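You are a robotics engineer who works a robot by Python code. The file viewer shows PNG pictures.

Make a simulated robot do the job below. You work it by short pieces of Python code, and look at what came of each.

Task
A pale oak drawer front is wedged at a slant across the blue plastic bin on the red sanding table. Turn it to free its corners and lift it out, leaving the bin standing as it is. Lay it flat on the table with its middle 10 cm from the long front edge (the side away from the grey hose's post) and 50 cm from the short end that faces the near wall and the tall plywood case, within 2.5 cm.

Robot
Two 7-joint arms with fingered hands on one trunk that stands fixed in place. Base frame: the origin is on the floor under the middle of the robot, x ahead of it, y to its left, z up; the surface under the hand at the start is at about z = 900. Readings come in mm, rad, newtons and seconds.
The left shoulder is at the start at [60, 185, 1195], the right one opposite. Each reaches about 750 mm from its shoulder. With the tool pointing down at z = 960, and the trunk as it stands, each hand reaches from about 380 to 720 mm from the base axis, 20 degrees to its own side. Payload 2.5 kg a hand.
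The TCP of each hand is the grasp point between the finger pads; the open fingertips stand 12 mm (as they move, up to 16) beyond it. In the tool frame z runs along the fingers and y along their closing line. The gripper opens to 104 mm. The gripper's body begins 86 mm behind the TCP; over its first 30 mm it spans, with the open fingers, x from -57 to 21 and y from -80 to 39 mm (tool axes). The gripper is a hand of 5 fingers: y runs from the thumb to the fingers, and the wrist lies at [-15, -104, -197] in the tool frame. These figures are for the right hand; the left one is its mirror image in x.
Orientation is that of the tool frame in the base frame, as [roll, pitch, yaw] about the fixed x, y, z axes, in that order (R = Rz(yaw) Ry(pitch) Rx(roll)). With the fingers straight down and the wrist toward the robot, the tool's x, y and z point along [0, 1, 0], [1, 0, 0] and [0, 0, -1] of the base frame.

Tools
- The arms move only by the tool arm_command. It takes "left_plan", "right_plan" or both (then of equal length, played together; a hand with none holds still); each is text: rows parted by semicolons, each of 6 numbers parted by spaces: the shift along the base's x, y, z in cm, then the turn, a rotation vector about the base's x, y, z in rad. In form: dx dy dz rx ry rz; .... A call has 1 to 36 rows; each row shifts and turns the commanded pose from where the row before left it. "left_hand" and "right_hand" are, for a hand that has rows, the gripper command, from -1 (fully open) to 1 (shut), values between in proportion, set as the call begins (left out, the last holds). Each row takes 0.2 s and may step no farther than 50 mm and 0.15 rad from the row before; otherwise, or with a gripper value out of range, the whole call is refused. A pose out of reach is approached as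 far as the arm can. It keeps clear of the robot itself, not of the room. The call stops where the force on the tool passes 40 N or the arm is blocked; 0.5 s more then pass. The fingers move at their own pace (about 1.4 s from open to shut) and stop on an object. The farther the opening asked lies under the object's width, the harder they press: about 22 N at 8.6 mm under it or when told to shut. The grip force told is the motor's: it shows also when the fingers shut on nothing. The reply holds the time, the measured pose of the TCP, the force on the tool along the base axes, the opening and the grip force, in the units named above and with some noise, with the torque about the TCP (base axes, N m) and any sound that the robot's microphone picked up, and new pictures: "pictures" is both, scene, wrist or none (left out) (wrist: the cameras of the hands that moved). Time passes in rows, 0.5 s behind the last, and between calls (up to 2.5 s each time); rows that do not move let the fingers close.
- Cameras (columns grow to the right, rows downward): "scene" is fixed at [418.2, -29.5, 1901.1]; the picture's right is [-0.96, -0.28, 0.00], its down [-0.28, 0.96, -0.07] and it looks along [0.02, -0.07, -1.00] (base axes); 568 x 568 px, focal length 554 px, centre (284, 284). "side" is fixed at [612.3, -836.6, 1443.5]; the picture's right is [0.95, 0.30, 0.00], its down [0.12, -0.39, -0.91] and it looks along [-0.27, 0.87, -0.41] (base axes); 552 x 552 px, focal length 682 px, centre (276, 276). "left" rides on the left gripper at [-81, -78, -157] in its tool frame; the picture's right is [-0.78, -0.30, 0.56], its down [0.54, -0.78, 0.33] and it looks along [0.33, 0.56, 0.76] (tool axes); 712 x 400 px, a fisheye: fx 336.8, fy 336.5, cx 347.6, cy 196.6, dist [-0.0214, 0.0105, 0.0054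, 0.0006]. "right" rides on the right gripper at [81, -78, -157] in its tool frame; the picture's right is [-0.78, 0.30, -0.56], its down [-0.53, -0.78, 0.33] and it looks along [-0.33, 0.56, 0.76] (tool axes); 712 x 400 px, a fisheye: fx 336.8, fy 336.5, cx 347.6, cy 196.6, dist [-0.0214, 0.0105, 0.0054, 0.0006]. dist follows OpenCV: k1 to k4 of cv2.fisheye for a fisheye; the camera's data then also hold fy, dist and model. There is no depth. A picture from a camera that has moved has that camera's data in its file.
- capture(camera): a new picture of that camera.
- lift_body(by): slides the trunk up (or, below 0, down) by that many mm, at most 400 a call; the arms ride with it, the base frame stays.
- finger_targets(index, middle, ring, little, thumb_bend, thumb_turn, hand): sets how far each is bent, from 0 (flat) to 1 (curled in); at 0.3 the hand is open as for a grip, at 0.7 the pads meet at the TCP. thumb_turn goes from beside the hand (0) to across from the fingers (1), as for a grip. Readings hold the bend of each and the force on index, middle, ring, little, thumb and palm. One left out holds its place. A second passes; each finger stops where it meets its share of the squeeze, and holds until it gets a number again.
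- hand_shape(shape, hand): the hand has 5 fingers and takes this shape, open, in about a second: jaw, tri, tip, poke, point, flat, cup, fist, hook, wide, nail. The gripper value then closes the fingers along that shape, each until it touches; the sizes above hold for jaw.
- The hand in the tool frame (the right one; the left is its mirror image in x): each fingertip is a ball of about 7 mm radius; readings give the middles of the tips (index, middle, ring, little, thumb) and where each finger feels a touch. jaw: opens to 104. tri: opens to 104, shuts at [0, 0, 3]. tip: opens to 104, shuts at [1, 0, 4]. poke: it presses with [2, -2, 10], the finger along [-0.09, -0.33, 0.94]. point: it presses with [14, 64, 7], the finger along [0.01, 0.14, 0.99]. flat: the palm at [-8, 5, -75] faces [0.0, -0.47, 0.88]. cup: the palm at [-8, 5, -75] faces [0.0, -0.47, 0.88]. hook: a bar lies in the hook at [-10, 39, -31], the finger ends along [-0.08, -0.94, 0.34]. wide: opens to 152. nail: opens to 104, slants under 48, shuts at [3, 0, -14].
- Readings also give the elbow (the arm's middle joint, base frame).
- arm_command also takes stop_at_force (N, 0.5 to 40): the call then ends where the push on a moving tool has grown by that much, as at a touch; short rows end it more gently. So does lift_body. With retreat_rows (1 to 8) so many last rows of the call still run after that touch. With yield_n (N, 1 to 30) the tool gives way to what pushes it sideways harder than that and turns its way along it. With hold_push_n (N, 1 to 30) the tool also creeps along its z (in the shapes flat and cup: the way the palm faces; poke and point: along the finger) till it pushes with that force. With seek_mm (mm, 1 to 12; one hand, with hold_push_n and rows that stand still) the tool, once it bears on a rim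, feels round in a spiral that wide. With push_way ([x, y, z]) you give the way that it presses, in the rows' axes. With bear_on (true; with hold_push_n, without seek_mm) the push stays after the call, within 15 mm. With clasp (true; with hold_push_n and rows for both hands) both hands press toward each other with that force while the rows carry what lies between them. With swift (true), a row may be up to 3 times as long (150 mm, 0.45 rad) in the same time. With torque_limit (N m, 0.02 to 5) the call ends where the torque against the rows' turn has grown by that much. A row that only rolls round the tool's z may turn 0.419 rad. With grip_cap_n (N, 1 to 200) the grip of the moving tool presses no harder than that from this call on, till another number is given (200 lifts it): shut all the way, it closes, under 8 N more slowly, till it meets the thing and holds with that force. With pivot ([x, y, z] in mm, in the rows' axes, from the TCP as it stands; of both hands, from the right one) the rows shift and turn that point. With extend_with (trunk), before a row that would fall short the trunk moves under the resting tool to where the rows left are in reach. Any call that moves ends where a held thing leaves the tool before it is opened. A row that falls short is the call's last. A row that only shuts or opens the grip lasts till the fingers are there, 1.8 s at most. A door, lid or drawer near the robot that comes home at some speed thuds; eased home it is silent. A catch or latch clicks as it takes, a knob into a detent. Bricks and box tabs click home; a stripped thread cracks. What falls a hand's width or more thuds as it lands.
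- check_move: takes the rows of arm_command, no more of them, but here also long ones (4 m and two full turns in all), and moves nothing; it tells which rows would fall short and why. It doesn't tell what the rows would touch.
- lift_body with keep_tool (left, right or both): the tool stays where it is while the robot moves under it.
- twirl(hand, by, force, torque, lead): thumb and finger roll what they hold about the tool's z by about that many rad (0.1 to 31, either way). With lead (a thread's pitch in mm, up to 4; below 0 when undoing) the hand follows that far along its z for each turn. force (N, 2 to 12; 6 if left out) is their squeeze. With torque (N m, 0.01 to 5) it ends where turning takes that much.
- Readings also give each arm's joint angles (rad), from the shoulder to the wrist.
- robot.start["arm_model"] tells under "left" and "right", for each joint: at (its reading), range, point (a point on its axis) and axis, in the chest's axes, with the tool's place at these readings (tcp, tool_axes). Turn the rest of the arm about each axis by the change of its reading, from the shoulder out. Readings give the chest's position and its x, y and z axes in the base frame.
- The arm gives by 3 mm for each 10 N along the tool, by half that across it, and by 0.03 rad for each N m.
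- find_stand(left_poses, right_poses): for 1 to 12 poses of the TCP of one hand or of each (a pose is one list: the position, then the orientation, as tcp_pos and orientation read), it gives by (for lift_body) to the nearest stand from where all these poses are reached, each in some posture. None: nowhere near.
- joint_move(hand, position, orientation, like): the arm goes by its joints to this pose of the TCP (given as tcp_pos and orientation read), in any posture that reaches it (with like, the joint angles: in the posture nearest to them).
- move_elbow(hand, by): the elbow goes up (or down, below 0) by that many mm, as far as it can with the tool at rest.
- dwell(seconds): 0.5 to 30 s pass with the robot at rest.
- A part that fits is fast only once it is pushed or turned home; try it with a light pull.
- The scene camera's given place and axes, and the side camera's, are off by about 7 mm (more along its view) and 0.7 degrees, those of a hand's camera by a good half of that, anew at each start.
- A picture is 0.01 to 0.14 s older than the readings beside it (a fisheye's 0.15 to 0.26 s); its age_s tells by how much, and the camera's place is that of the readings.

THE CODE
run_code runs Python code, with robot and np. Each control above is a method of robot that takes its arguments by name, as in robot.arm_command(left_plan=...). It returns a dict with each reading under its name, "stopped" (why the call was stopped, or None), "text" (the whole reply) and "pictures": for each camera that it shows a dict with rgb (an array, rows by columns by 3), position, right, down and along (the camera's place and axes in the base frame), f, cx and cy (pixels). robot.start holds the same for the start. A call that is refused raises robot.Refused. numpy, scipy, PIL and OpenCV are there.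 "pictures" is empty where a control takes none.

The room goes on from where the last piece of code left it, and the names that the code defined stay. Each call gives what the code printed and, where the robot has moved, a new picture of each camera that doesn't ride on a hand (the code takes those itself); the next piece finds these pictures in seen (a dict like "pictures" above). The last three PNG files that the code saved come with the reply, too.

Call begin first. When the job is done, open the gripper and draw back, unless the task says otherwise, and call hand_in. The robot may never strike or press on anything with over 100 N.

Request:
begin()

```text
The code runs in /workdir/runs/start0.
time_s: 0.0
left_tcp_pos: [438.7, 37.4, 1185.2]
left_orientation: [-3.139, 0.001, 1.574]
left_contact_force: [-0.4, 0.1, -0.4]
left_wrist_torque: [0.01, 0.03, 0.0]
left_finger_gap: 103.9
left_finger_force: 0.1
left_shape: jaw
left_bend: [0.3, 0.3, 0.3, 0.3, 0.3, 0.97]
left_finger forces: [0.1, 0.0, 0.0, 0.1, 0.0, 0.1]
left_fingertips: [[-6.3, 58.0, 3.0], [10.3, 58.9, 4.1], [27.1, 59.7, 0.2], [42.6, 56.7, -18.9], [-0.1, -58.9, 2.2]]
left_joint angles: [2.079, 0.492, -1.449, 1.815, 1.464, -1.655, 1.312]
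left_elbow: [275.0, 294.0, 1316.6]
right_tcp_pos: [407.2, -328.5, 1192.2]
right_orientation: [-3.141, 0.0, 1.571]
right_contact_force: [-0.2, 0.3, 0.2]
right_wrist_torque: [0.0, 0.02, -0.01]
right_finger_gap: 103.9
right_finger_force: 0.0
right_shape: jaw
right_bend: [0.3, 0.3, 0.3, 0.3, 0.3, 0.97]
right_finger forces: [0.1, 0.0, 0.0, 0.0, 0.0, 0.0]
right_fingertips: [[5.4, 58.7, 2.5], [-11.1, 58.2, 3.9], [-27.3, 59.0, -0.7], [-42.9, 56.5, -19.8], [0.8, -58.8, 1.6]]
right_joint angles: [1.745, 1.326, -0.97, 1.859, -1.639, 1.735, -2.648]
right_elbow: [136.2, -444.5, 1219.5]
trunk travel left (down, up): [-750.0, 100.0]
chest position: [4.2, -2.2, 1194.9]
chest axes: [[1.0, 0.0002, -0.0033], [-0.0002, 1.0, 0.0014], [0.0033, -0.0014, 1.0]]
at 0 s; pictures: scene, side
```

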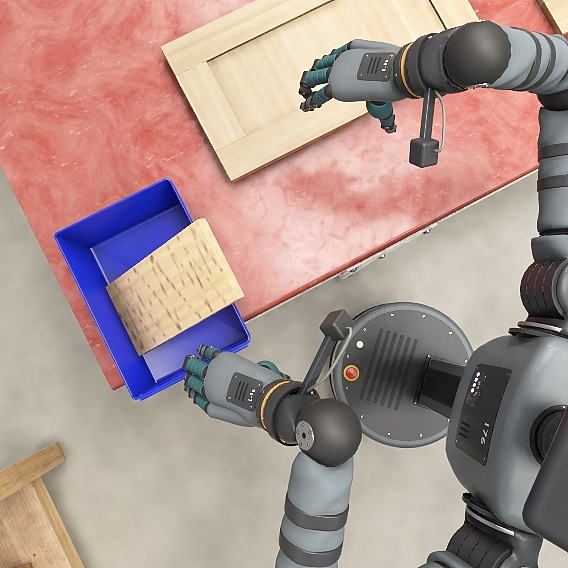

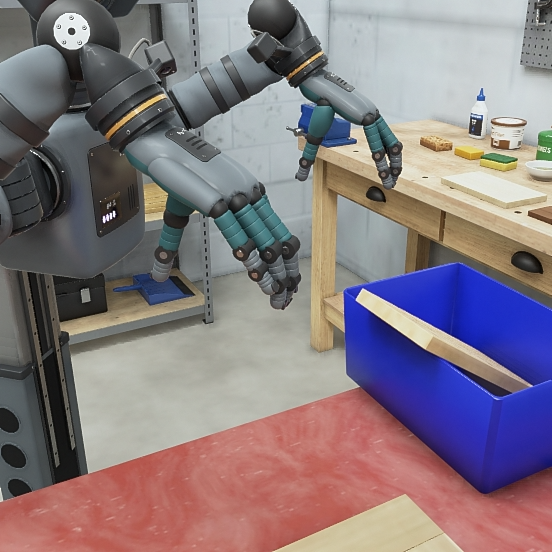

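```python
from PIL import Image
import cv2
print(robot.start.keys())
print(robot.start['arm_model'])
def save(p,name,s=1):
    im=Image.fromarray(p['rgb'].astype(np.uint8))
    if s!=1: im=im.resize((int(im.width*s),int(im.height*s)),Image.LANCZOS)
    im.save(name)
for c in ['left','right']:
    r=robot.capture(camera=c)
    p=r['pictures'][c]
    print({k:v for k,v in p.items() if k!='rgb'})
    save(p,c+'.png',1.5)
save(robot.start['pictures']['scene'],'scene.png',2)
print({k:v for k,v in robot.start['pictures']['scene'].items() if k!='rgb'})
print({k:v for k,v in robot.start['pictures']['side'].items() if k!='rgb'})
```

```text
dict_keys(['stopped', 'text', 'time_s', 'left_tcp_pos', 'left_orientation', 'left_contact_force', 'left_wrist_torque', 'left_finger_gap', 'left_finger_force', 'left_shape', 'left_bend', 'left_finger forces', 'left_fingertips', 'left_joint angles', 'left_elbow', 'right_tcp_pos', 'right_orientation', 'right_contact_force', 'right_wrist_torque', 'right_finger_gap', 'right_finger_force', 'right_shape', 'right_bend', 'right_finger forces', 'right_fingertips', 'right_joint angles', 'right_elbow', 'trunk travel left (down, up)', 'chest position', 'chest axes', 'pictures', 'arm_model'])
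{'left': {'at': [2.07869, 0.49183, -1.44845, 1.81532, 1.46416, -1.65422, 1.31301], 'range': [[-1.15192, 2.96706], [-0.40143, 2.56563], [-2.56563, 2.56563], [0.03491, 2.51327], [-2.86234, 2.86234], [-2.00713, 2.00713], [-3.00197, 3.00197]], 'point': [[56.0, 126.5, 0.0], [56.0, 186.7, -0.1], [118.3, 225.0, 34.8], [270.6, 296.9, 122.9], [299.6, 223.2, 151.0], [326.1, 56.3, 189.7], [359.4, 56.2, 145.9]], 'axis': [[0.0, -1.0, 0.0014], [-0.4892, 0.0012, 0.8722], [-0.7688, -0.4729, -0.4306], [0.5358, -0.1087, -0.8373], [-0.1526, 0.9629, -0.2227], [-0.7687, -0.2573, -0.5855], [-0.6062, 0.0013, 0.7953]], 'slides': [False, False, False, False, False, False, False], 'tcp': [431.6, 40.9, -7.0], 'tool_axes': [[-0.0012, 1.0, -0.0026], [1.0, 0.0012, 0.0055], [0.0055, -0.0026, -1.0]]}, 'right': {'at': [1.74498, 1.32732, -0.97093, 1.85965, -1.63886, 1.73416, -2.64836], 'range': [[-1.15192, 2.96706], [-0.40143, 2.56563], [-2.56563, 2.56563], [0.03491, 2.51327], [-2.86234, 2.86234], [-2.00713, 2.00713], [-3.00197, 3.00197]], 'point': [[56.0, -123.1, 0.3], [56.0, -183.3, 0.4], [75.2, -261.9, 4.0], [133.9, -441.4, 26.2], [190.7, -420.6, 84.5], [293.5, -339.5, 198.2], [326.8, -339.6, 154.4]], 'axis': [[0.0, -1.0, 0.0014], [0.1765, -0.0014, -0.9843], [0.2373, -0.9704, 0.0439], [-0.685, -0.1351, 0.7159], [0.5927, 0.4681, 0.6555], [-0.3761, 0.8805, -0.2887], [0.6063, -0.0017, -0.7952]], 'slides': [False, False, False, False, False, False, False], 'tcp': [399.0, -324.9, 1.5], 'tool_axes': [[0.0005, 1.0, -0.0018], [1.0, -0.0005, 0.0057], [0.0057, -0.0018, -1.0]]}}
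{'position': array([ 360.7,  -43. , 1341.2]), 'right': array([-0.2959, -0.7763, -0.5566]), 'down': array([-0.7776,  0.5343, -0.3317]), 'along': array([ 0.5548,  0.3347, -0.7617]), 'f': 336.8, 'cx': 347.6, 'cy': 196.6, 'fy': 336.5, 'dist': array([-0.0214,  0.0105,  0.0054,  0.0006]), 'model': 'fisheye', 'age_s': 0.241}
{'position': array([ 329.5, -247.2, 1350. ]), 'right': array([ 0.2957, -0.7772,  0.5554]), 'down': array([-0.7771, -0.5339, -0.3333]), 'along': array([ 0.5556, -0.3331, -0.7618]), 'f': 336.8, 'cx': 347.6, 'cy': 196.6, 'fy': 336.5, 'dist': array([-0.0214,  0.0105,  0.0054,  0.0006]), 'model': 'fisheye', 'age_s': 0.182}
{'position': array([ 418.2,  -29.5, 1901.1]), 'right': array([-0.9587, -0.2844,  0.    ]), 'down': array([-0.2838,  0.9564, -0.0692]), 'along': array([ 0.0197, -0.0663, -0.9976]), 'f': 553.7, 'cx': 284.0, 'cy': 284.0, 'age_s': 0.03}
{'position': array([ 612.3, -836.6, 1443.5]), 'right': array([0.9544, 0.2984, 0.    ]), 'down': array([ 0.1225, -0.3918, -0.9119]), 'along': array([-0.2721,  0.8703, -0.4105]), 'f': 682.2, 'cx': 276.0, 'cy': 276.0, 'age_s': 0.027}
at 0 s; pictures: left.png, right.png, scene.png
```

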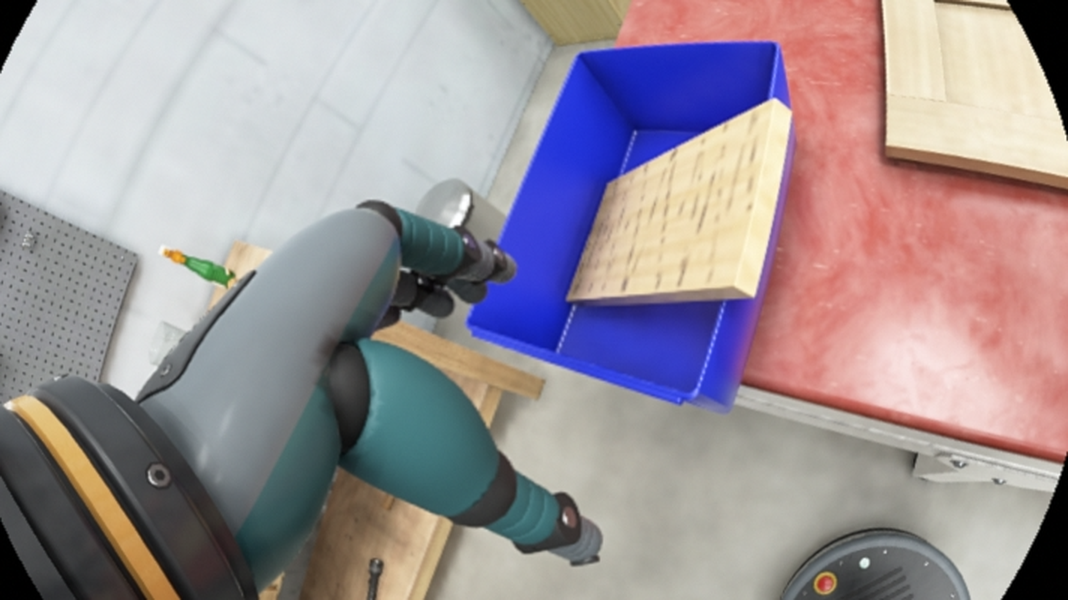

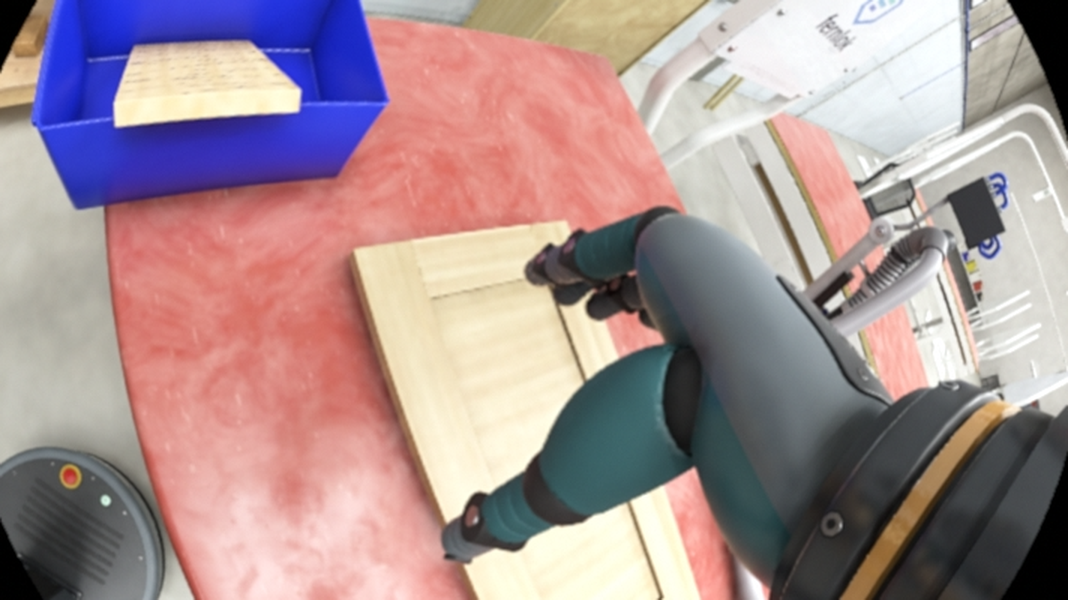

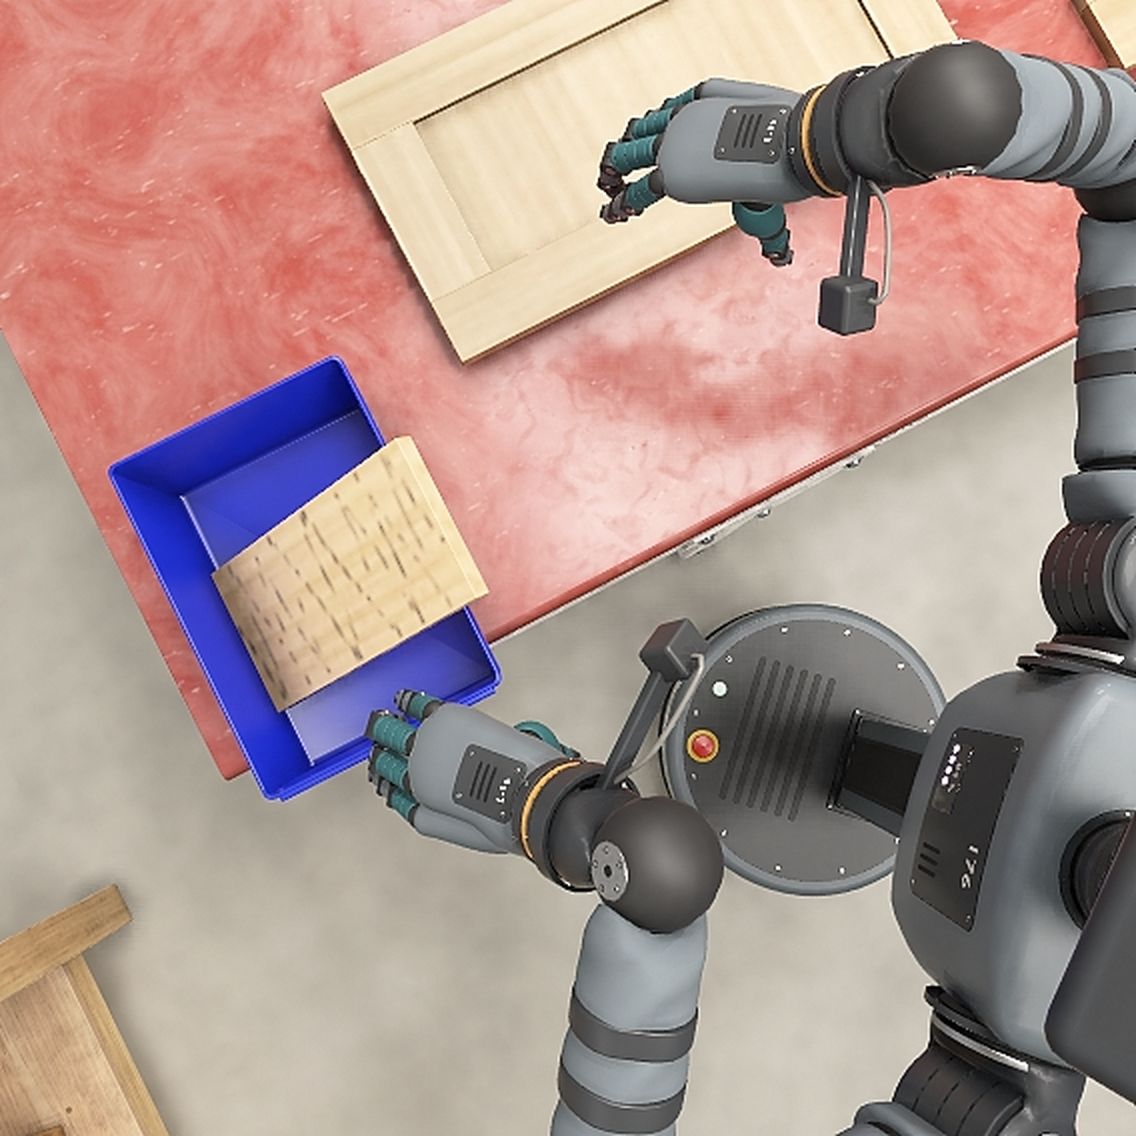

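```python
from scipy.spatial.transform import Rotation as Rot
def ray(p,u,v):
    if p.get('model')=='fisheye':
        K=np.array([[p['f'],0,p['cx']],[0,p['fy'],p['cy']],[0,0,1.]])
        x=cv2.fisheye.undistortPoints(np.array([[[u,v]]],float),K,np.array(p['dist'],float)).ravel()
    else:
        x=[(u-p['cx'])/p['f'],(v-p['cy'])/p['f']]
    d=x[0]*np.array(p['right'])+x[1]*np.array(p['down'])+np.array(p['along'])
    return np.array(p['position'],float),d/np.linalg.norm(d)
def onz(p,u,v,z):
    o,d=ray(p,u,v); return o+d*(z-o[2])/d[2]
def proj(p,X):
    X=np.atleast_2d(X)-np.array(p['position'])
    c=np.stack([X@p['right'],X@p['down'],X@p['along']],1)
    if p.get('model')=='fisheye':
        r=np.hypot(c[:,0],c[:,1]); th=np.arctan2(r,c[:,2]); k=p['dist']
        td=th*(1+k[0]*th**2+k[1]*th**4+k[2]*th**6+k[3]*th**8)
        return np.stack([p['cx']+p['f']*td*c[:,0]/r,p['cy']+p['fy']*td*c[:,1]/r],1)
    return np.stack([p['cx']+p['f']*c[:,0]/c[:,2],p['cy']+p['f']*c[:,1]/c[:,2]],1)
def tri(*obs):
    A=np.zeros((3,3));b=np.zeros(3);rs=[]
    for p,u,v in obs:
        o,d=ray(p,u,v);M=np.eye(3)-np.outer(d,d);A+=M;b+=M@o;rs.append((o,M))
    X=np.linalg.solve(A,b)
    return X.round(1),[round(float(np.linalg.norm(M@(X-o))),1) for o,M in rs]
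def crop(p,name,box,s,grid=20):
    from PIL import ImageDraw
    im=Image.fromarray(p['rgb'].astype(np.uint8)).crop(box)
    im=im.resize((int(im.width*s),int(im.height*s)),Image.BICUBIC)
    d=ImageDraw.Draw(im)
    if grid:
        for u in range((box[0]//grid+1)*grid,box[2],grid):
            x=(u-box[0]+.5)*s; d.line([(x,0),(x,8)],fill=(255,255,0)); d.text((x+2,8),str(u),fill=(255,255,0))
        for v in range((box[1]//grid+1)*grid,box[3],grid):
            y=(v-box[1]+.5)*s; d.line([(0,y),(8,y)],fill=(255,255,0)); d.text((10,y-4),str(v),fill=(255,255,0))
    im.save(name)
S0=robot.start['pictures']['scene']; D0=robot.start['pictures']['side']
L0=robot.capture(camera='left')['pictures']['left']; R0=robot.capture(camera='right')['pictures']['right']
crop(S0,'a.png',(40,160,280,420),4)
crop(D0,'b.png',(320,240,552,510),4)
crop(L0,'c.png',(290,10,570,290),4)
```

```text
at 0 s; pictures: a.png, b.png, c.png
```

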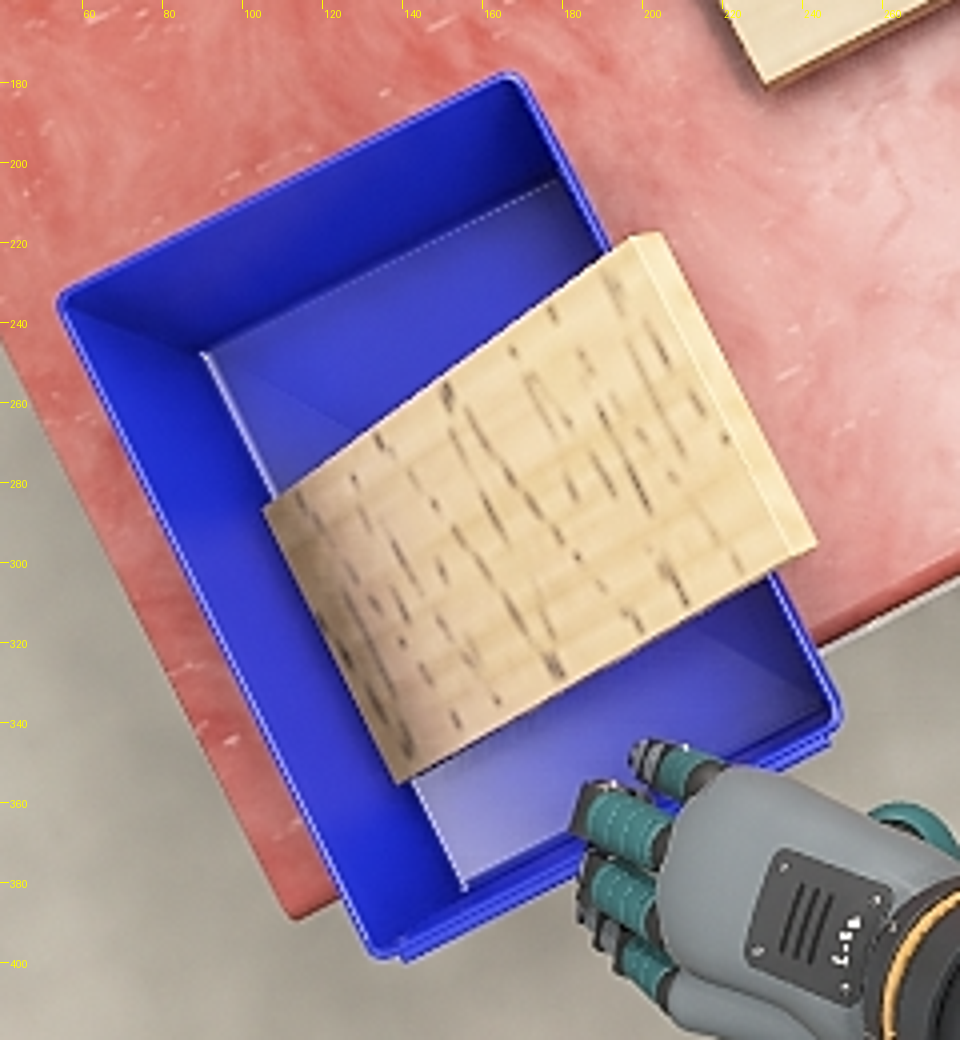

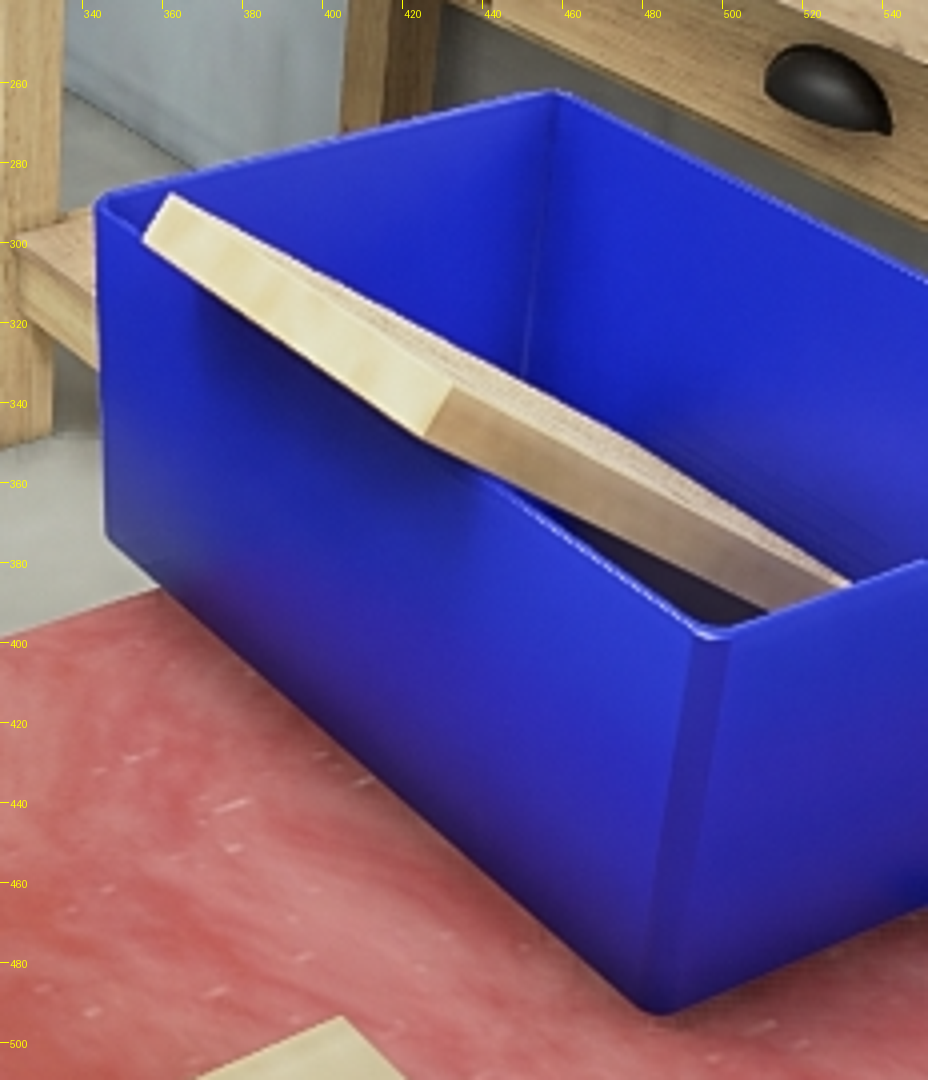

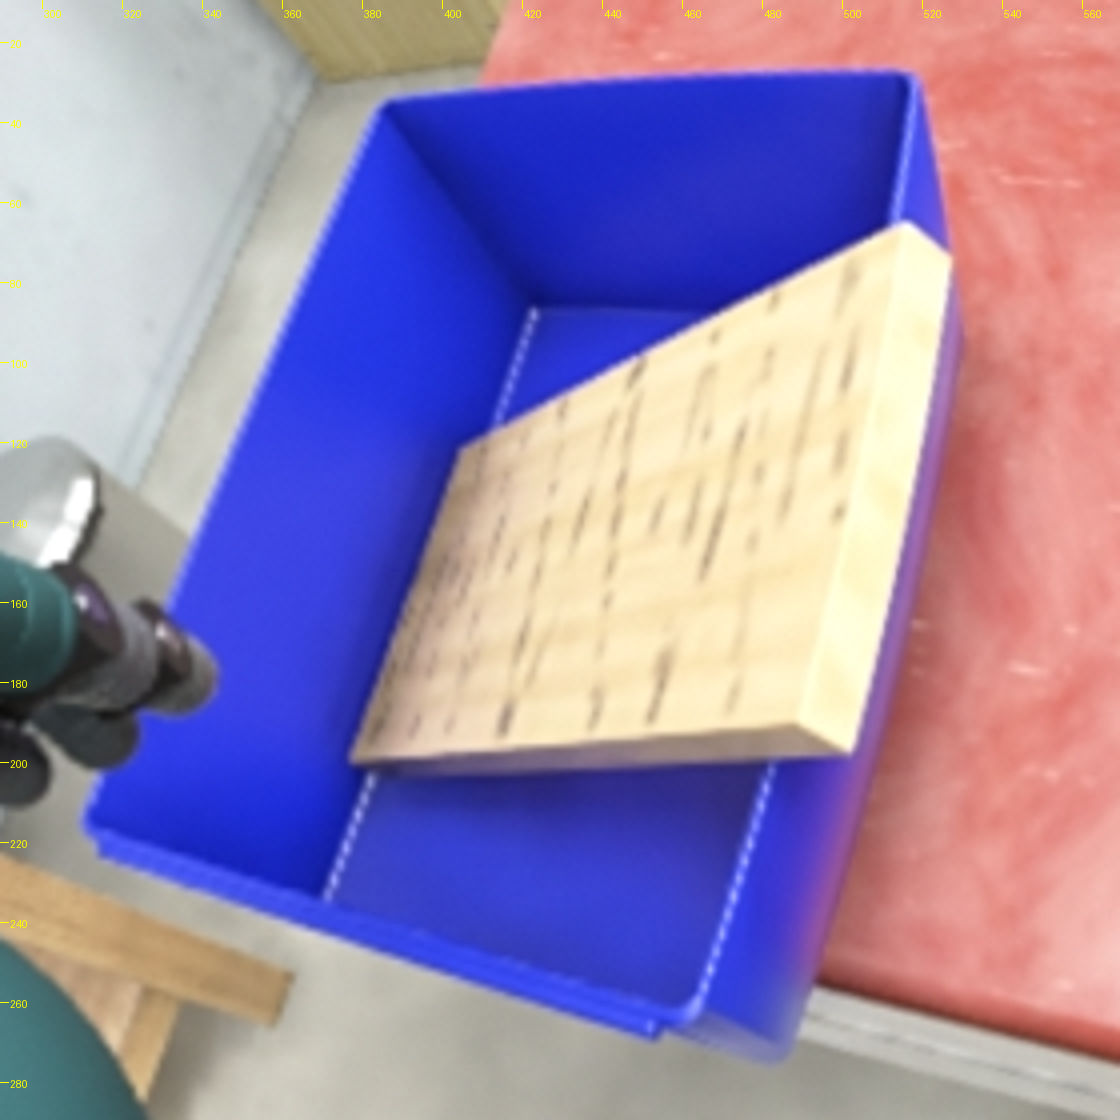

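```python
crop(R0,'a.png',(0,0,280,160),4)
def c2(box,s,x,y): return (box[0]+x/s-.5,box[1]+y/s-.5)
s_=lambda x,y:(S0,*c2((40,160),4,x,y))
d_=lambda x,y:(D0,*c2((320,240),4,x,y))
l_=lambda x,y:(L0,*c2((290,10),4,x,y))
print('top face, upper end, back', tri(s_(632,238),d_(455,384),l_(905,222)))
print('bot face, upper end, back', tri(s_(660,233),d_(425,435),l_(951,259)))
print('top face, upper end, front', tri(s_(789,558),d_(171,193),l_(797,722)))
print('bot face, upper end, front', tri(s_(817,545),d_(142,240),l_(852,752)))
print('top face low back', tri(s_(263,510),l_(460,452)))
print('top face low front', tri(s_(398,785),l_(351,762)))
print('rim near back',tri(s_(513,70),d_(712,638),l_(912,72)))
print('rim far back',tri(s_(55,298),l_(382,102)))
print('rim far front',tri(s_(373,960),d_(555,90),l_(82,826)))
print('rim near front',tri(s_(843,722),d_(97,200),l_(695,1022)))
print('floor far back',tri(s_(203,354),l_(537,308)))
print('door corner',tri((S0,231.5,180),(D0,405,493.5)))
```

```text
top face, upper end, back (array([ 582.4, -145.9, 1068. ]), [7.3, 2.2, 6.4])
bot face, upper end, back (array([ 575.5, -152.7, 1053.9]), [7.3, 1.9, 7.1])
top face, upper end, front (array([ 486.2,  -46.3, 1068.5]), [10.7, 5.0, 6.6])
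bot face, upper end, front (array([ 478.8,  -54. , 1054.4]), [10.5, 4.7, 6.5])
top face low back (array([748.9,   1.8, 893.7]), [0.3, 0.3])
top face low front (array([652.8, 106.2, 886.4]), [2.8, 2.8])
rim near back (array([ 655.8, -201.2, 1034.6]), [6.1, 1.5, 6.0])
rim far back (array([ 812.5,  -61.3, 1022.3]), [1.6, 1.6])
rim far front (array([ 597.3,  150.4, 1038.1]), [10.3, 5.5, 6.0])
rim near front (array([ 450.3,    9.1, 1035.7]), [10.7, 4.1, 7.4])
floor far back (array([799.8, -61.7, 886.8]), [2.6, 2.6])
door corner (array([ 576.9, -246.3,  928.2]), [3.3, 3.3])
at 0 s; pictures: a.png
```

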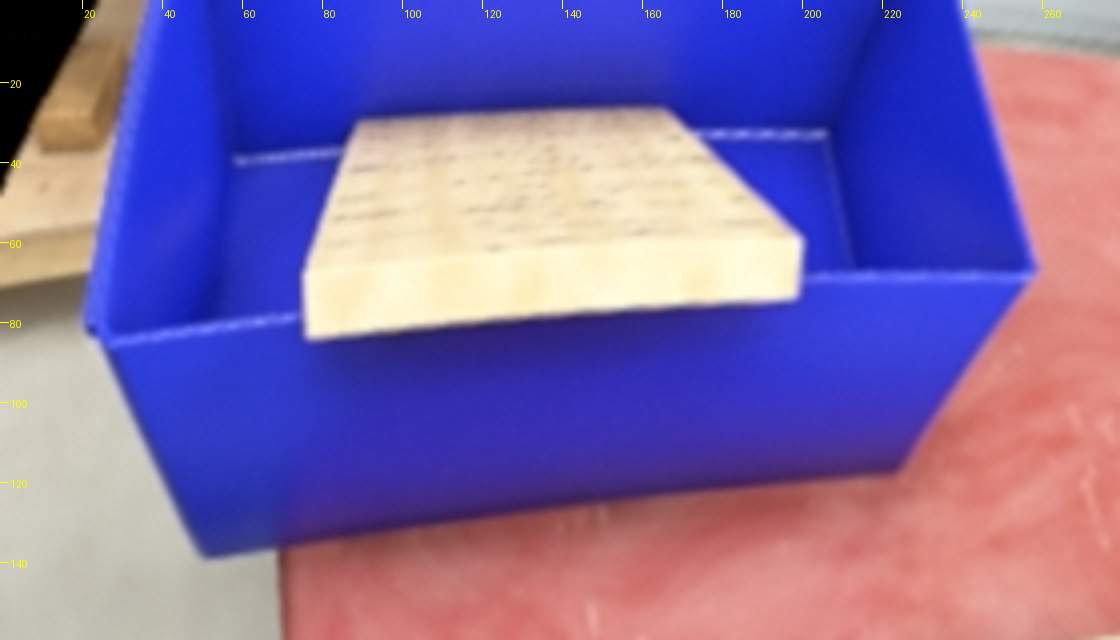

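```python
from scipy.optimize import least_squares
r_=lambda x,y:(R0,*c2((0,0),4,x,y))
for P,n in [(S0,'scene'),(D0,'side'),(L0,'left'),(R0,'right')]: P['name']=n
CAMS=['scene','side','left','right']
def corr(p,x):
    # x: 3 shifts (mm) in camera axes, 3 rot (rad) in camera axes
    M=np.stack([p['right'],p['down'],p['along']],1)
    q=dict(p); q['position']=np.array(p['position'])+M@x[:3]
    M2=M@Rot.from_rotvec(x[3:]).as_matrix()
    q['right'],q['down'],q['along']=M2.T
    return q
# board: centre, yaw, pitch, roll, L, W, T ; local x up-slope, y = width, z = top normal
def board_R(b): return Rot.from_euler('ZYX',[b[3],-b[4],b[5]]).as_matrix()
def board_pt(b,s): return b[:3]+board_R(b)@(np.array(s)*b[6:9]/2)
# local x ~ +u (-0.7,-0.7), local y = z x u = (0.7,-0.7) = +v (back)
obsB=[((1,1,1),[s_(632,238),d_(455,384),l_(905,222),r_(803,236)]),
((1,1,-1),[s_(660,233),d_(425,435),l_(951,259),r_(800,299)]),
((1,-1,1),[s_(789,558),d_(171,193),l_(797,722),r_(302,272)]),
((1,-1,-1),[s_(817,545),d_(142,240),l_(852,752),r_(307,341)]),
((-1,1,1),[s_(263,510),l_(460,452),r_(668,108)]),
((-1,-1,1),[s_(398,785),l_(351,762),r_(357,122)])]
free={'rimNB':[s_(513,70),d_(712,638),l_(914,71),r_(1038,270)],
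'rimFB':[s_(55,298),l_(382,102)],
'rimFF':[s_(373,960),d_(555,90),l_(82,826)],
'rimNF':[s_(843,722),d_(97,200),l_(695,1022),r_(107,346)],
'flFB':[s_(203,354),l_(537,308),r_(828,133)],
'flFF':[s_(466,890),r_(234,161)],
'botNB':[d_(660,1016),r_(900,470)],
'botNF':[d_(104,536),r_(203,558),l_(785,1062)],
}
def fit(obsB,free,b0):
    names=list(free)
    x0=np.concatenate([np.zeros(24),b0]+[tri(*free[n])[0] for n in names])
    sig=np.concatenate([[5,5,7,.009,.009,.009]]*2+[[3,3,3,.005,.005,.005]]*2)
    def res(x):
        out=[x[:24]/sig]; b=x[24:33]
        def e(o,X):
            p,u,v=o; i=CAMS.index(p['name'])
            return (proj(corr(p,x[6*i:6*i+6]),X)[0]-[u,v])/0.7
        for s,os in obsB:
            for o in os: out.append(e(o,board_pt(b,s)))
        for k,n in enumerate(names):
            for o in free[n]: out.append(e(o,x[33+3*k:36+3*k]))
        return np.concatenate(out)
    r=least_squares(res,x0,x_scale='jac',loss='soft_l1')
    return r.x[:24].reshape(4,6),r.x[24:33],{n:r.x[33+3*k:36+3*k] for k,n in enumerate(names)},r
np.set_printoptions(precision=3,suppress=True,linewidth=150)
cx,B,FP,r=fit(obsB,free,np.array([608,-27,985,-2.36,.6,0,270,140,18]))
print(cx);print(B,np.degrees(B[3:6]));print(FP);print(r.fun.round(1))
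for s,_ in obsB: print(s,board_pt(B,s))
print(board_pt(B,(-1,0,-1)))
Sc=corr(S0,cx[0])
for z in (890,900):
    print(z,[onz(Sc,u,v,z).round(0) for u,v in [(112,389.5),(0,164),(247,321),(537,168),(231.5,181)]])
```

```text
[[  8.226  -0.425 -15.026   0.003   0.009  -0.018]
 [ -2.746  -0.241   4.373  -0.004   0.003   0.007]
 [  0.433  -0.488   2.733  -0.001  -0.001  -0.006]
 [  0.661  -1.188   0.107  -0.002  -0.002   0.007]]
[601.236 -28.645 985.644  -2.361   0.615  -0.002 256.435 138.951  17.735] [-135.291   35.247   -0.112]
{'rimNB': array([ 652.679, -203.361, 1033.423]), 'rimFB': array([ 797.946,  -60.049, 1032.873]), 'rimFF': array([ 592.385,  150.102, 1033.916]), 'rimNF': array([ 445.707,    6.261, 1032.947]), 'flFB': array([780.105, -60.931, 908.247]), 'flFF': array([588.701, 134.543, 906.984]), 'botNB': array([ 654.827, -191.688,  897.444]), 'botNF': array([454.206,   6.773, 899.178])}
[ 1.6 -0.1 -2.1  0.3  1.  -2.  -0.5 -0.   0.6 -0.4  0.3  0.7  0.1 -0.2  0.9 -0.2 -0.2 -1.2  0.2 -0.4  0.  -0.3 -0.4  1.3 -0.6 -0.1  0.1 -0.5 -0.4
 -0.4  0.1  0.9 -0.3  0.  -1.3  0.5 -0.3 -0.3 -1.2 -0.1  1.2 -0.4  0.6 -0.1  0.5  0.3  1.  -0.1  0.6  0.6  0.7  0.   0.2  0.7  0.2 -0.8 -0.5 -0.1
  1.  -0.8 -0.8 -0.  -0.1  0.5  0.1  0.6  0.4 -0.1 -0.2  0.1  0.3 -0.6 -0.1  0.3  0.4  1.7  0.  -0.1 -0.1  0.1  0.3  0.   0.4 -0.1  0.   0.1 -0.3
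 -0.2 -0.9  1.  -0.  -0.7 -1.8 -0.4  0.2 -0.8 -0.5  0.4 -0.1 -0.   0.3  0.3  0.4 -0.1 -0.5  0.3  0.1 -1.1  0.2 -0.3  0.   0.9 -0.3 -0.2]
(1, 1, 1) [ 579.29  -148.153 1066.77 ]
(1, 1, -1) [ 571.992 -155.329 1052.286]
(1, -1, 1) [ 481.648  -49.292 1066.992]
(1, -1, -1) [ 474.35   -56.468 1052.508]
(-1, 1, 1) [728.123  -0.822 918.779]
(-1, -1, 1) [630.481  98.038 919.001]
[672.004  41.432 904.407]
890 [array([664., 174., 890.]), array([ 999., -160.,  890.]), array([467., -19., 890.]), array([  32., -460.,  890.]), array([ 575., -261.,  890.])]
900 [array([662., 172., 900.]), array([ 994., -159.,  900.]), array([467., -19., 900.]), array([  35., -456.,  900.]), array([ 574., -258.,  900.])]
at 0 s; pictures: none, as the robot has not moved
```

```python
AM=robot.start['arm_model']
CH=np.array(robot.start['chest position']); CA=np.array(robot.start['chest axes']).T
def fk(h,q,dz=0):
    m=AM[h]; R=np.eye(3); t=np.zeros(3); pts=[]
    for i in range(7):
        a=np.array(m['axis'][i]);a=a/np.linalg.norm(a); p=np.array(m['point'][i])
        pts.append(R@p+t)
        Ri=Rot.from_rotvec(a*(q[i]-m['at'][i])).as_matrix()
        t=R@(p-Ri@p)+t; R=R@Ri
    P=R@np.array(m['tcp'])+t; Rt=R@np.array(m['tool_axes']).T
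    c=CH+[0,0,dz]
    return CA@P+c,CA@Rt,[CA@p+c for p in pts]
print(fk('left',robot.start['left_joint angles'])[:2])
O=np.array([662.,172,900]);U=np.array([-.706,-.708,0]);U/=np.linalg.norm(U);Z=np.array([0,0,1.]);V=np.cross(Z,U)
def T(u,v,z): return O+u*U+v*V+(z-900)*Z
def toT(X): X=np.array(X)-O; return np.array([X@U,X@V,X[2]+900])
def ik(h,P,R,q0=None,dz=0,w=0.02):
    m=AM[h]; q0=np.array(m['at']) if q0 is None else np.array(q0); lo,hi=np.array(m['range']).T
    def f(q):
        p,r,_=fk(h,q,dz); return np.concatenate([p-P,200*Rot.from_matrix(r@R.T).as_rotvec(),w*(q-q0)])
    r=least_squares(f,np.clip(q0,lo+.03,hi-.03),bounds=(lo+.02,hi-.02))
    return r.x,np.linalg.norm(r.fun[:6])
def wideR(tilt):
    # tool y=+V ; z = -normal of a plane rising toward +U by tilt
    n=-U*np.sin(tilt)+Z*np.cos(tilt); z=-n; y=V; return np.stack([np.cross(y,z),y,z],1)
def eul(R): return Rot.from_matrix(R).as_euler('xyz')
BR=board_R(B)
for h in ('left','right'):
  for s in (0,25,50):
    for tl in (35,25,15,5):
        R=wideR(np.radians(tl)); P=B[:3]+BR[:,0]*s+R[:,2]*12
        q,e=ik(h,P,R,dz=-30)
        pose=[list(P)+list(eul(R))]
        fs=robot.find_stand(**{h+'_poses':pose})
        print(h,s,tl,round(e,1),q.round(2),fs['text'][:110].replace('\n',' '))
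```

```text
(array([ 435.875,   39.175, 1186.517]), array([[-0.002,  1.   ,  0.002],
       [ 1.   ,  0.002,  0.   ],
       [ 0.   ,  0.002, -1.   ]]))
left 0 35 18.8 [ 1.48 -0.03 -1.29  0.15  2.11 -1.24 -0.54] by: None
left 0 25 7.3 [ 1.53 -0.07 -1.44  0.15  2.13 -1.19 -0.56] by: None
left 0 15 0.0 [ 1.48  0.03 -1.21  0.47  1.69 -1.13 -0.38] by: None
left 0 5 0.0 [ 1.5   0.12 -1.35  0.75  1.57 -1.04 -0.19] by: None
left 25 35 9.8 [ 1.52 -0.06 -1.39  0.15  2.21 -1.26 -0.5 ] by: None
left 25 25 0.0 [ 1.5  -0.04 -1.12  0.31  1.77 -1.23 -0.42] by: None
left 25 15 0.0 [ 1.49  0.09 -1.25  0.67  1.66 -1.12 -0.21] by: None
left 25 5 0.0 [ 1.53  0.14 -1.38  0.87  1.55 -1.05 -0.07] by: 0.0
left 50 35 1.3 [ 1.54 -0.09 -1.39  0.15  2.21 -1.29 -0.46] by: None
left 50 25 0.0 [ 1.47  0.06 -1.16  0.6   1.74 -1.2  -0.22] by: None
left 50 15 0.0 [ 1.51  0.12 -1.27  0.81  1.64 -1.12 -0.09] by: 0.0
left 50 5 0.0 [ 1.56  0.15 -1.4   0.96  1.53 -1.06  0.03] by: 0.0
right 0 35 57.4 [ 1.55 -0.38 -1.57  0.26 -2.37  1.73 -2.03] by: None
right 0 25 37.7 [ 1.57 -0.38 -1.57  0.23 -2.31  1.66 -1.96] by: None
right 0 15 17.5 [ 1.58 -0.38 -1.57  0.2  -2.26  1.59 -1.89] by: None
right 0 5 0.0 [ 1.57 -0.26 -1.52  0.41 -2.26  1.59 -1.73] by: None
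right 25 35 44.0 [ 1.58 -0.38 -1.57  0.25 -2.37  1.78 -2.07] by: None
right 25 25 24.6 [ 1.59 -0.38 -1.57  0.21 -2.3   1.71 -1.99] by: None
right 25 15 4.6 [ 1.61 -0.38 -1.57  0.17 -2.24  1.64 -1.93] by: None
right 25 5 0.0 [ 1.58 -0.08 -1.48  0.75 -2.28  1.72 -1.63] by: None
right 50 35 30.8 [ 1.6  -0.38 -1.57  0.23 -2.36  1.83 -2.11] by: None
right 50 25 11.7 [ 1.62 -0.38 -1.57  0.19 -2.29  1.76 -2.04] by: None
right 50 15 0.0 [ 1.63 -0.17 -1.53  0.58 -2.24  1.81 -1.8 ] by: None
right 50 5 0.0 [ 1.59  0.03 -1.45  0.96 -2.27  1.81 -1.58] by: -100.0
at 0 s; pictures: scene, side
```

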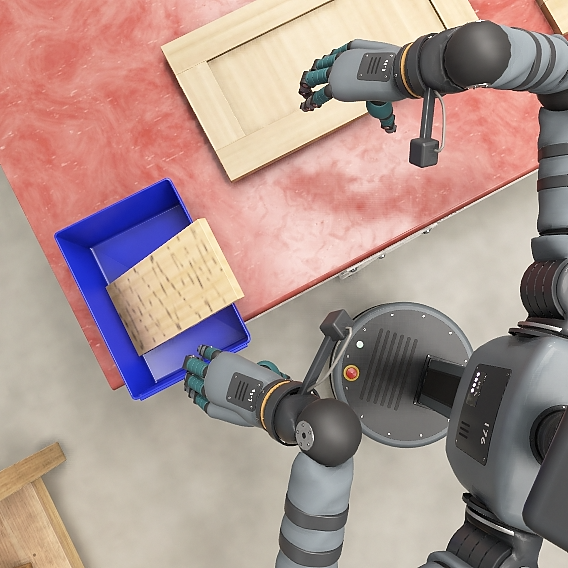

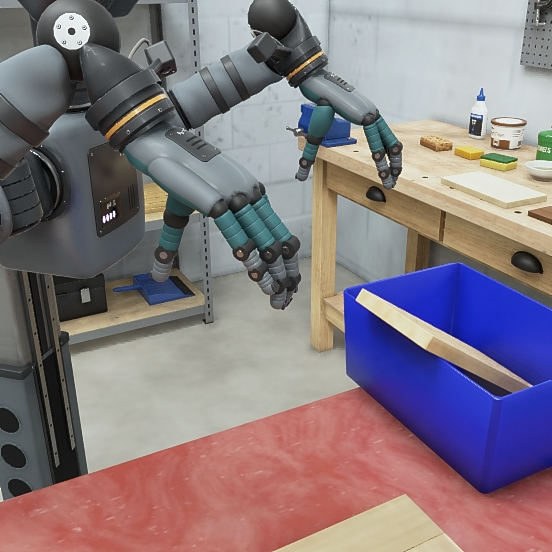

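```python
r=robot.hand_shape(shape='wide',hand='left'); print(r['text'])
r2=robot.hand_shape(shape='wide',hand='right'); print(r2['right_fingertips'],r2['right_bend'],r2['right_finger_gap'])
D=robot.capture(camera='side')['pictures']['side']
crop(D,'a.png',(80,0,440,340),3,grid=0)
save(robot.capture(camera='left')['pictures']['left'],'b.png',1.5)
```

```text
time_s: 0.9
left_tcp_pos: [438.5, 37.7, 1184.9]
left_orientation: [-3.139, 0.0, 1.574]
left_contact_force: [-0.5, 0.9, 0.6]
left_wrist_torque: [0.02, -0.01, 0.0]
left_finger_gap: 149.4
left_finger_force: 0.1
left_shape: wide
left_bend: [0.15, 0.17, 0.16, 0.05, 0.0, 1.0]
left_finger forces: [0.1, 0.0, 0.0, 0.0, 0.0, 0.1]
left_fingertips: [[-6.3, 82.0, -13.3], [10.9, 81.8, -12.3], [28.0, 78.7, -13.4], [44.0, 72.5, -33.0], [-0.1, -83.3, -14.0]]
left_joint angles: [2.079, 0.492, -1.449, 1.817, 1.464, -1.655, 1.312]
left_elbow: [275.0, 294.0, 1316.6]
right_tcp_pos: [406.9, -328.2, 1192.5]
right_orientation: [-3.141, 0.0, 1.571]
right_contact_force: [-0.6, 0.9, 0.7]
right_wrist_torque: [0.02, -0.01, -0.01]
right_finger_gap: 103.9
right_finger_force: 0.0
right_shape: jaw
right_bend: [0.3, 0.3, 0.3, 0.3, 0.3, 0.97]
right_finger forces: [0.0, 0.0, 0.1, 0.1, 0.1, 0.1]
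right_fingertips: [[5.4, 58.7, 2.5], [-11.1, 58.2, 3.9], [-27.3, 59.0, -0.7], [-42.9, 56.5, -19.8], [0.8, -58.8, 1.6]]
right_joint angles: [1.745, 1.326, -0.97, 1.859, -1.637, 1.737, -2.648]
right_elbow: [136.2, -444.5, 1219.5]
trunk travel left (down, up): [-750.0, 100.0]
chest position: [4.2, -2.2, 1194.9]
chest axes: [[1.0, 0.0, -0.0033], [0.0001, 1.0, 0.0014], [0.0033, -0.0014, 1.0]]
[[6.7, 81.2, -13.1], [-11.4, 80.1, -10.8], [-27.9, 78.7, -13.2], [-45.4, 73.4, -33.3], [-0.1, -82.7, -13.2]] [0.16, 0.18, 0.16, 0.05, 0.0, 1.0] 149.7
at 2 s; pictures: scene, side, a.png, b.png
```

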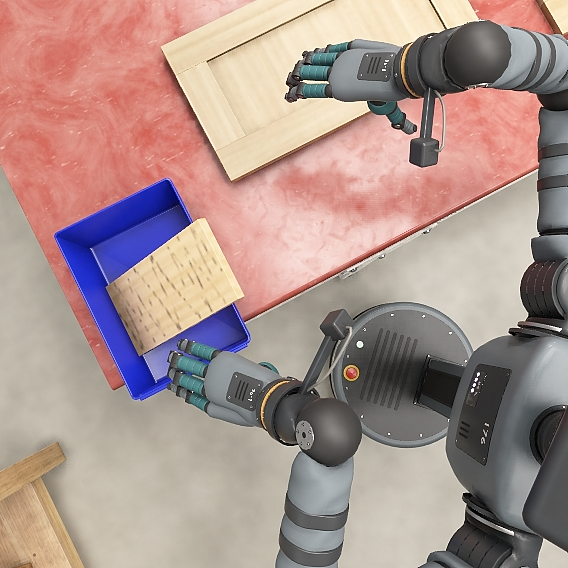

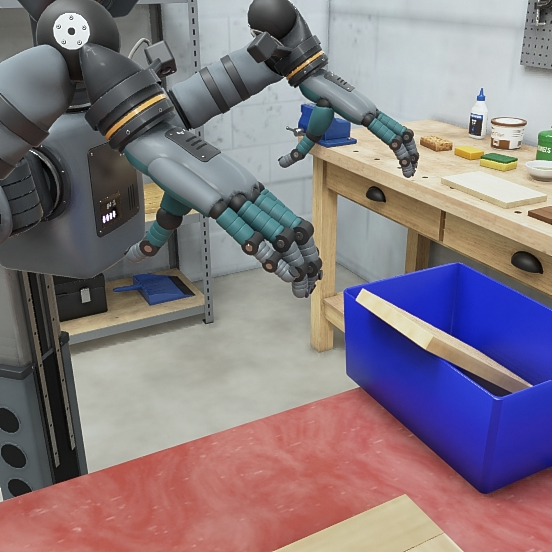

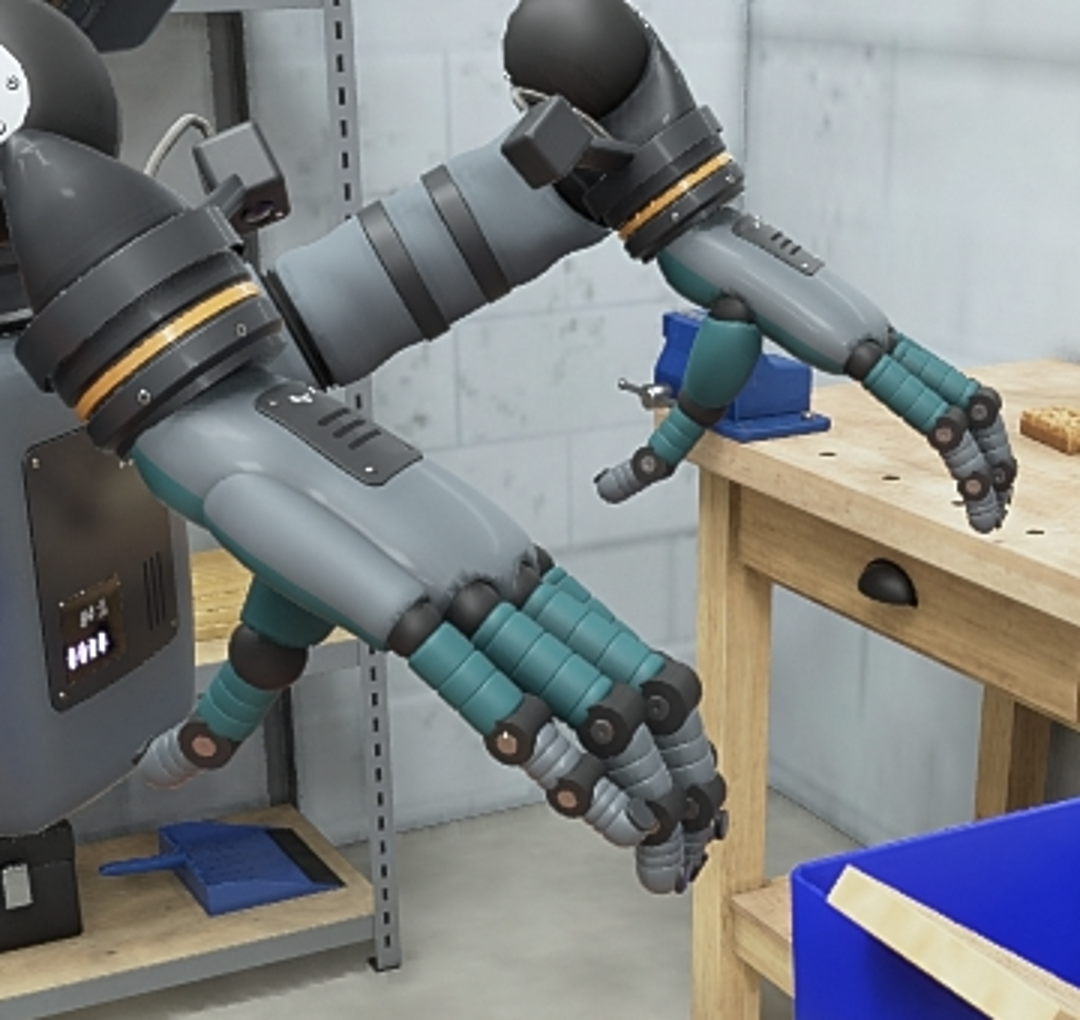

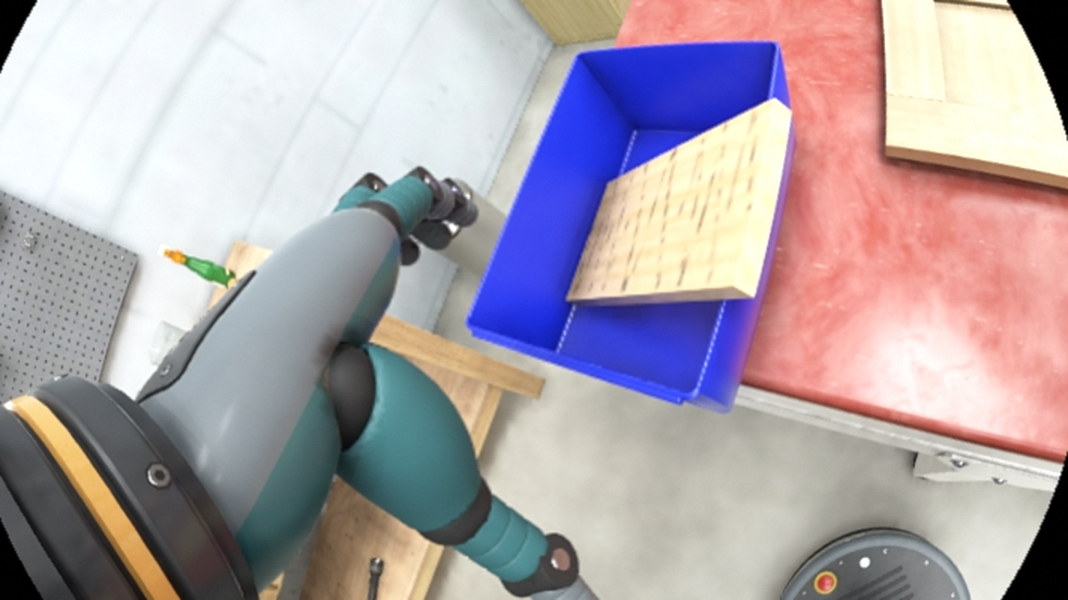

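```python
robot.hand_shape(shape='jaw',hand='left'); robot.hand_shape(shape='jaw',hand='right')
z6='0 0 0 0 0 0'
def gv(gap): return 1-2*gap/104
r=robot.arm_command(left_plan=';'.join([z6]*6),right_plan=';'.join([z6]*6),left_hand=gv(18),right_hand=gv(50),pictures='both')
for h in('left','right'): print(r[h+'_fingertips'],r[h+'_bend'],r[h+'_finger_gap'])
D=r['pictures']['side']
crop(D,'a.png',(250,30,430,230),5,grid=20)
crop(D,'b.png',(80,80,340,340),4,grid=20)
def pose(r,h): return np.array(r[h+'_tcp_pos']),Rot.from_euler('xyz',r[h+'_orientation']).as_matrix()
Dc=corr(D,cx[1])
for h in('left','right'):
    P,R=pose(r,h); print(proj(Dc,P+np.array(r[h+'_fingertips'])@R.T))
for n in FP: print(n,toT(FP[n]).round(0))
for s in [(1,0,1),(1,0,-1),(-1,0,1),(-1,0,-1)]: print(s,toT(board_pt(B,s)).round(1))
```

```text
[[-6.2, 15.7, 4.2], [12.0, 16.1, 4.0], [28.2, 17.3, 1.0], [43.4, 17.8, -11.8], [-0.6, -17.1, 2.6]] [0.64, 0.63, 0.63, 0.63, 0.62, 1.0] 19.2
[[5.9, 31.6, 4.0], [-10.8, 31.5, 4.0], [-26.5, 32.8, 0.2], [-43.0, 34.2, -11.7], [0.0, -32.8, 3.0]] [0.51, 0.51, 0.51, 0.51, 0.5, 1.0] 49.5
Traceback (most recent call last):
  File "code7", line 7, in <module>
    D=r['pictures']['side']
      ~~~~~~~~~~~~~^^^^^^^^
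KeyError: 'side'
at 7 s; pictures: scene, side
```

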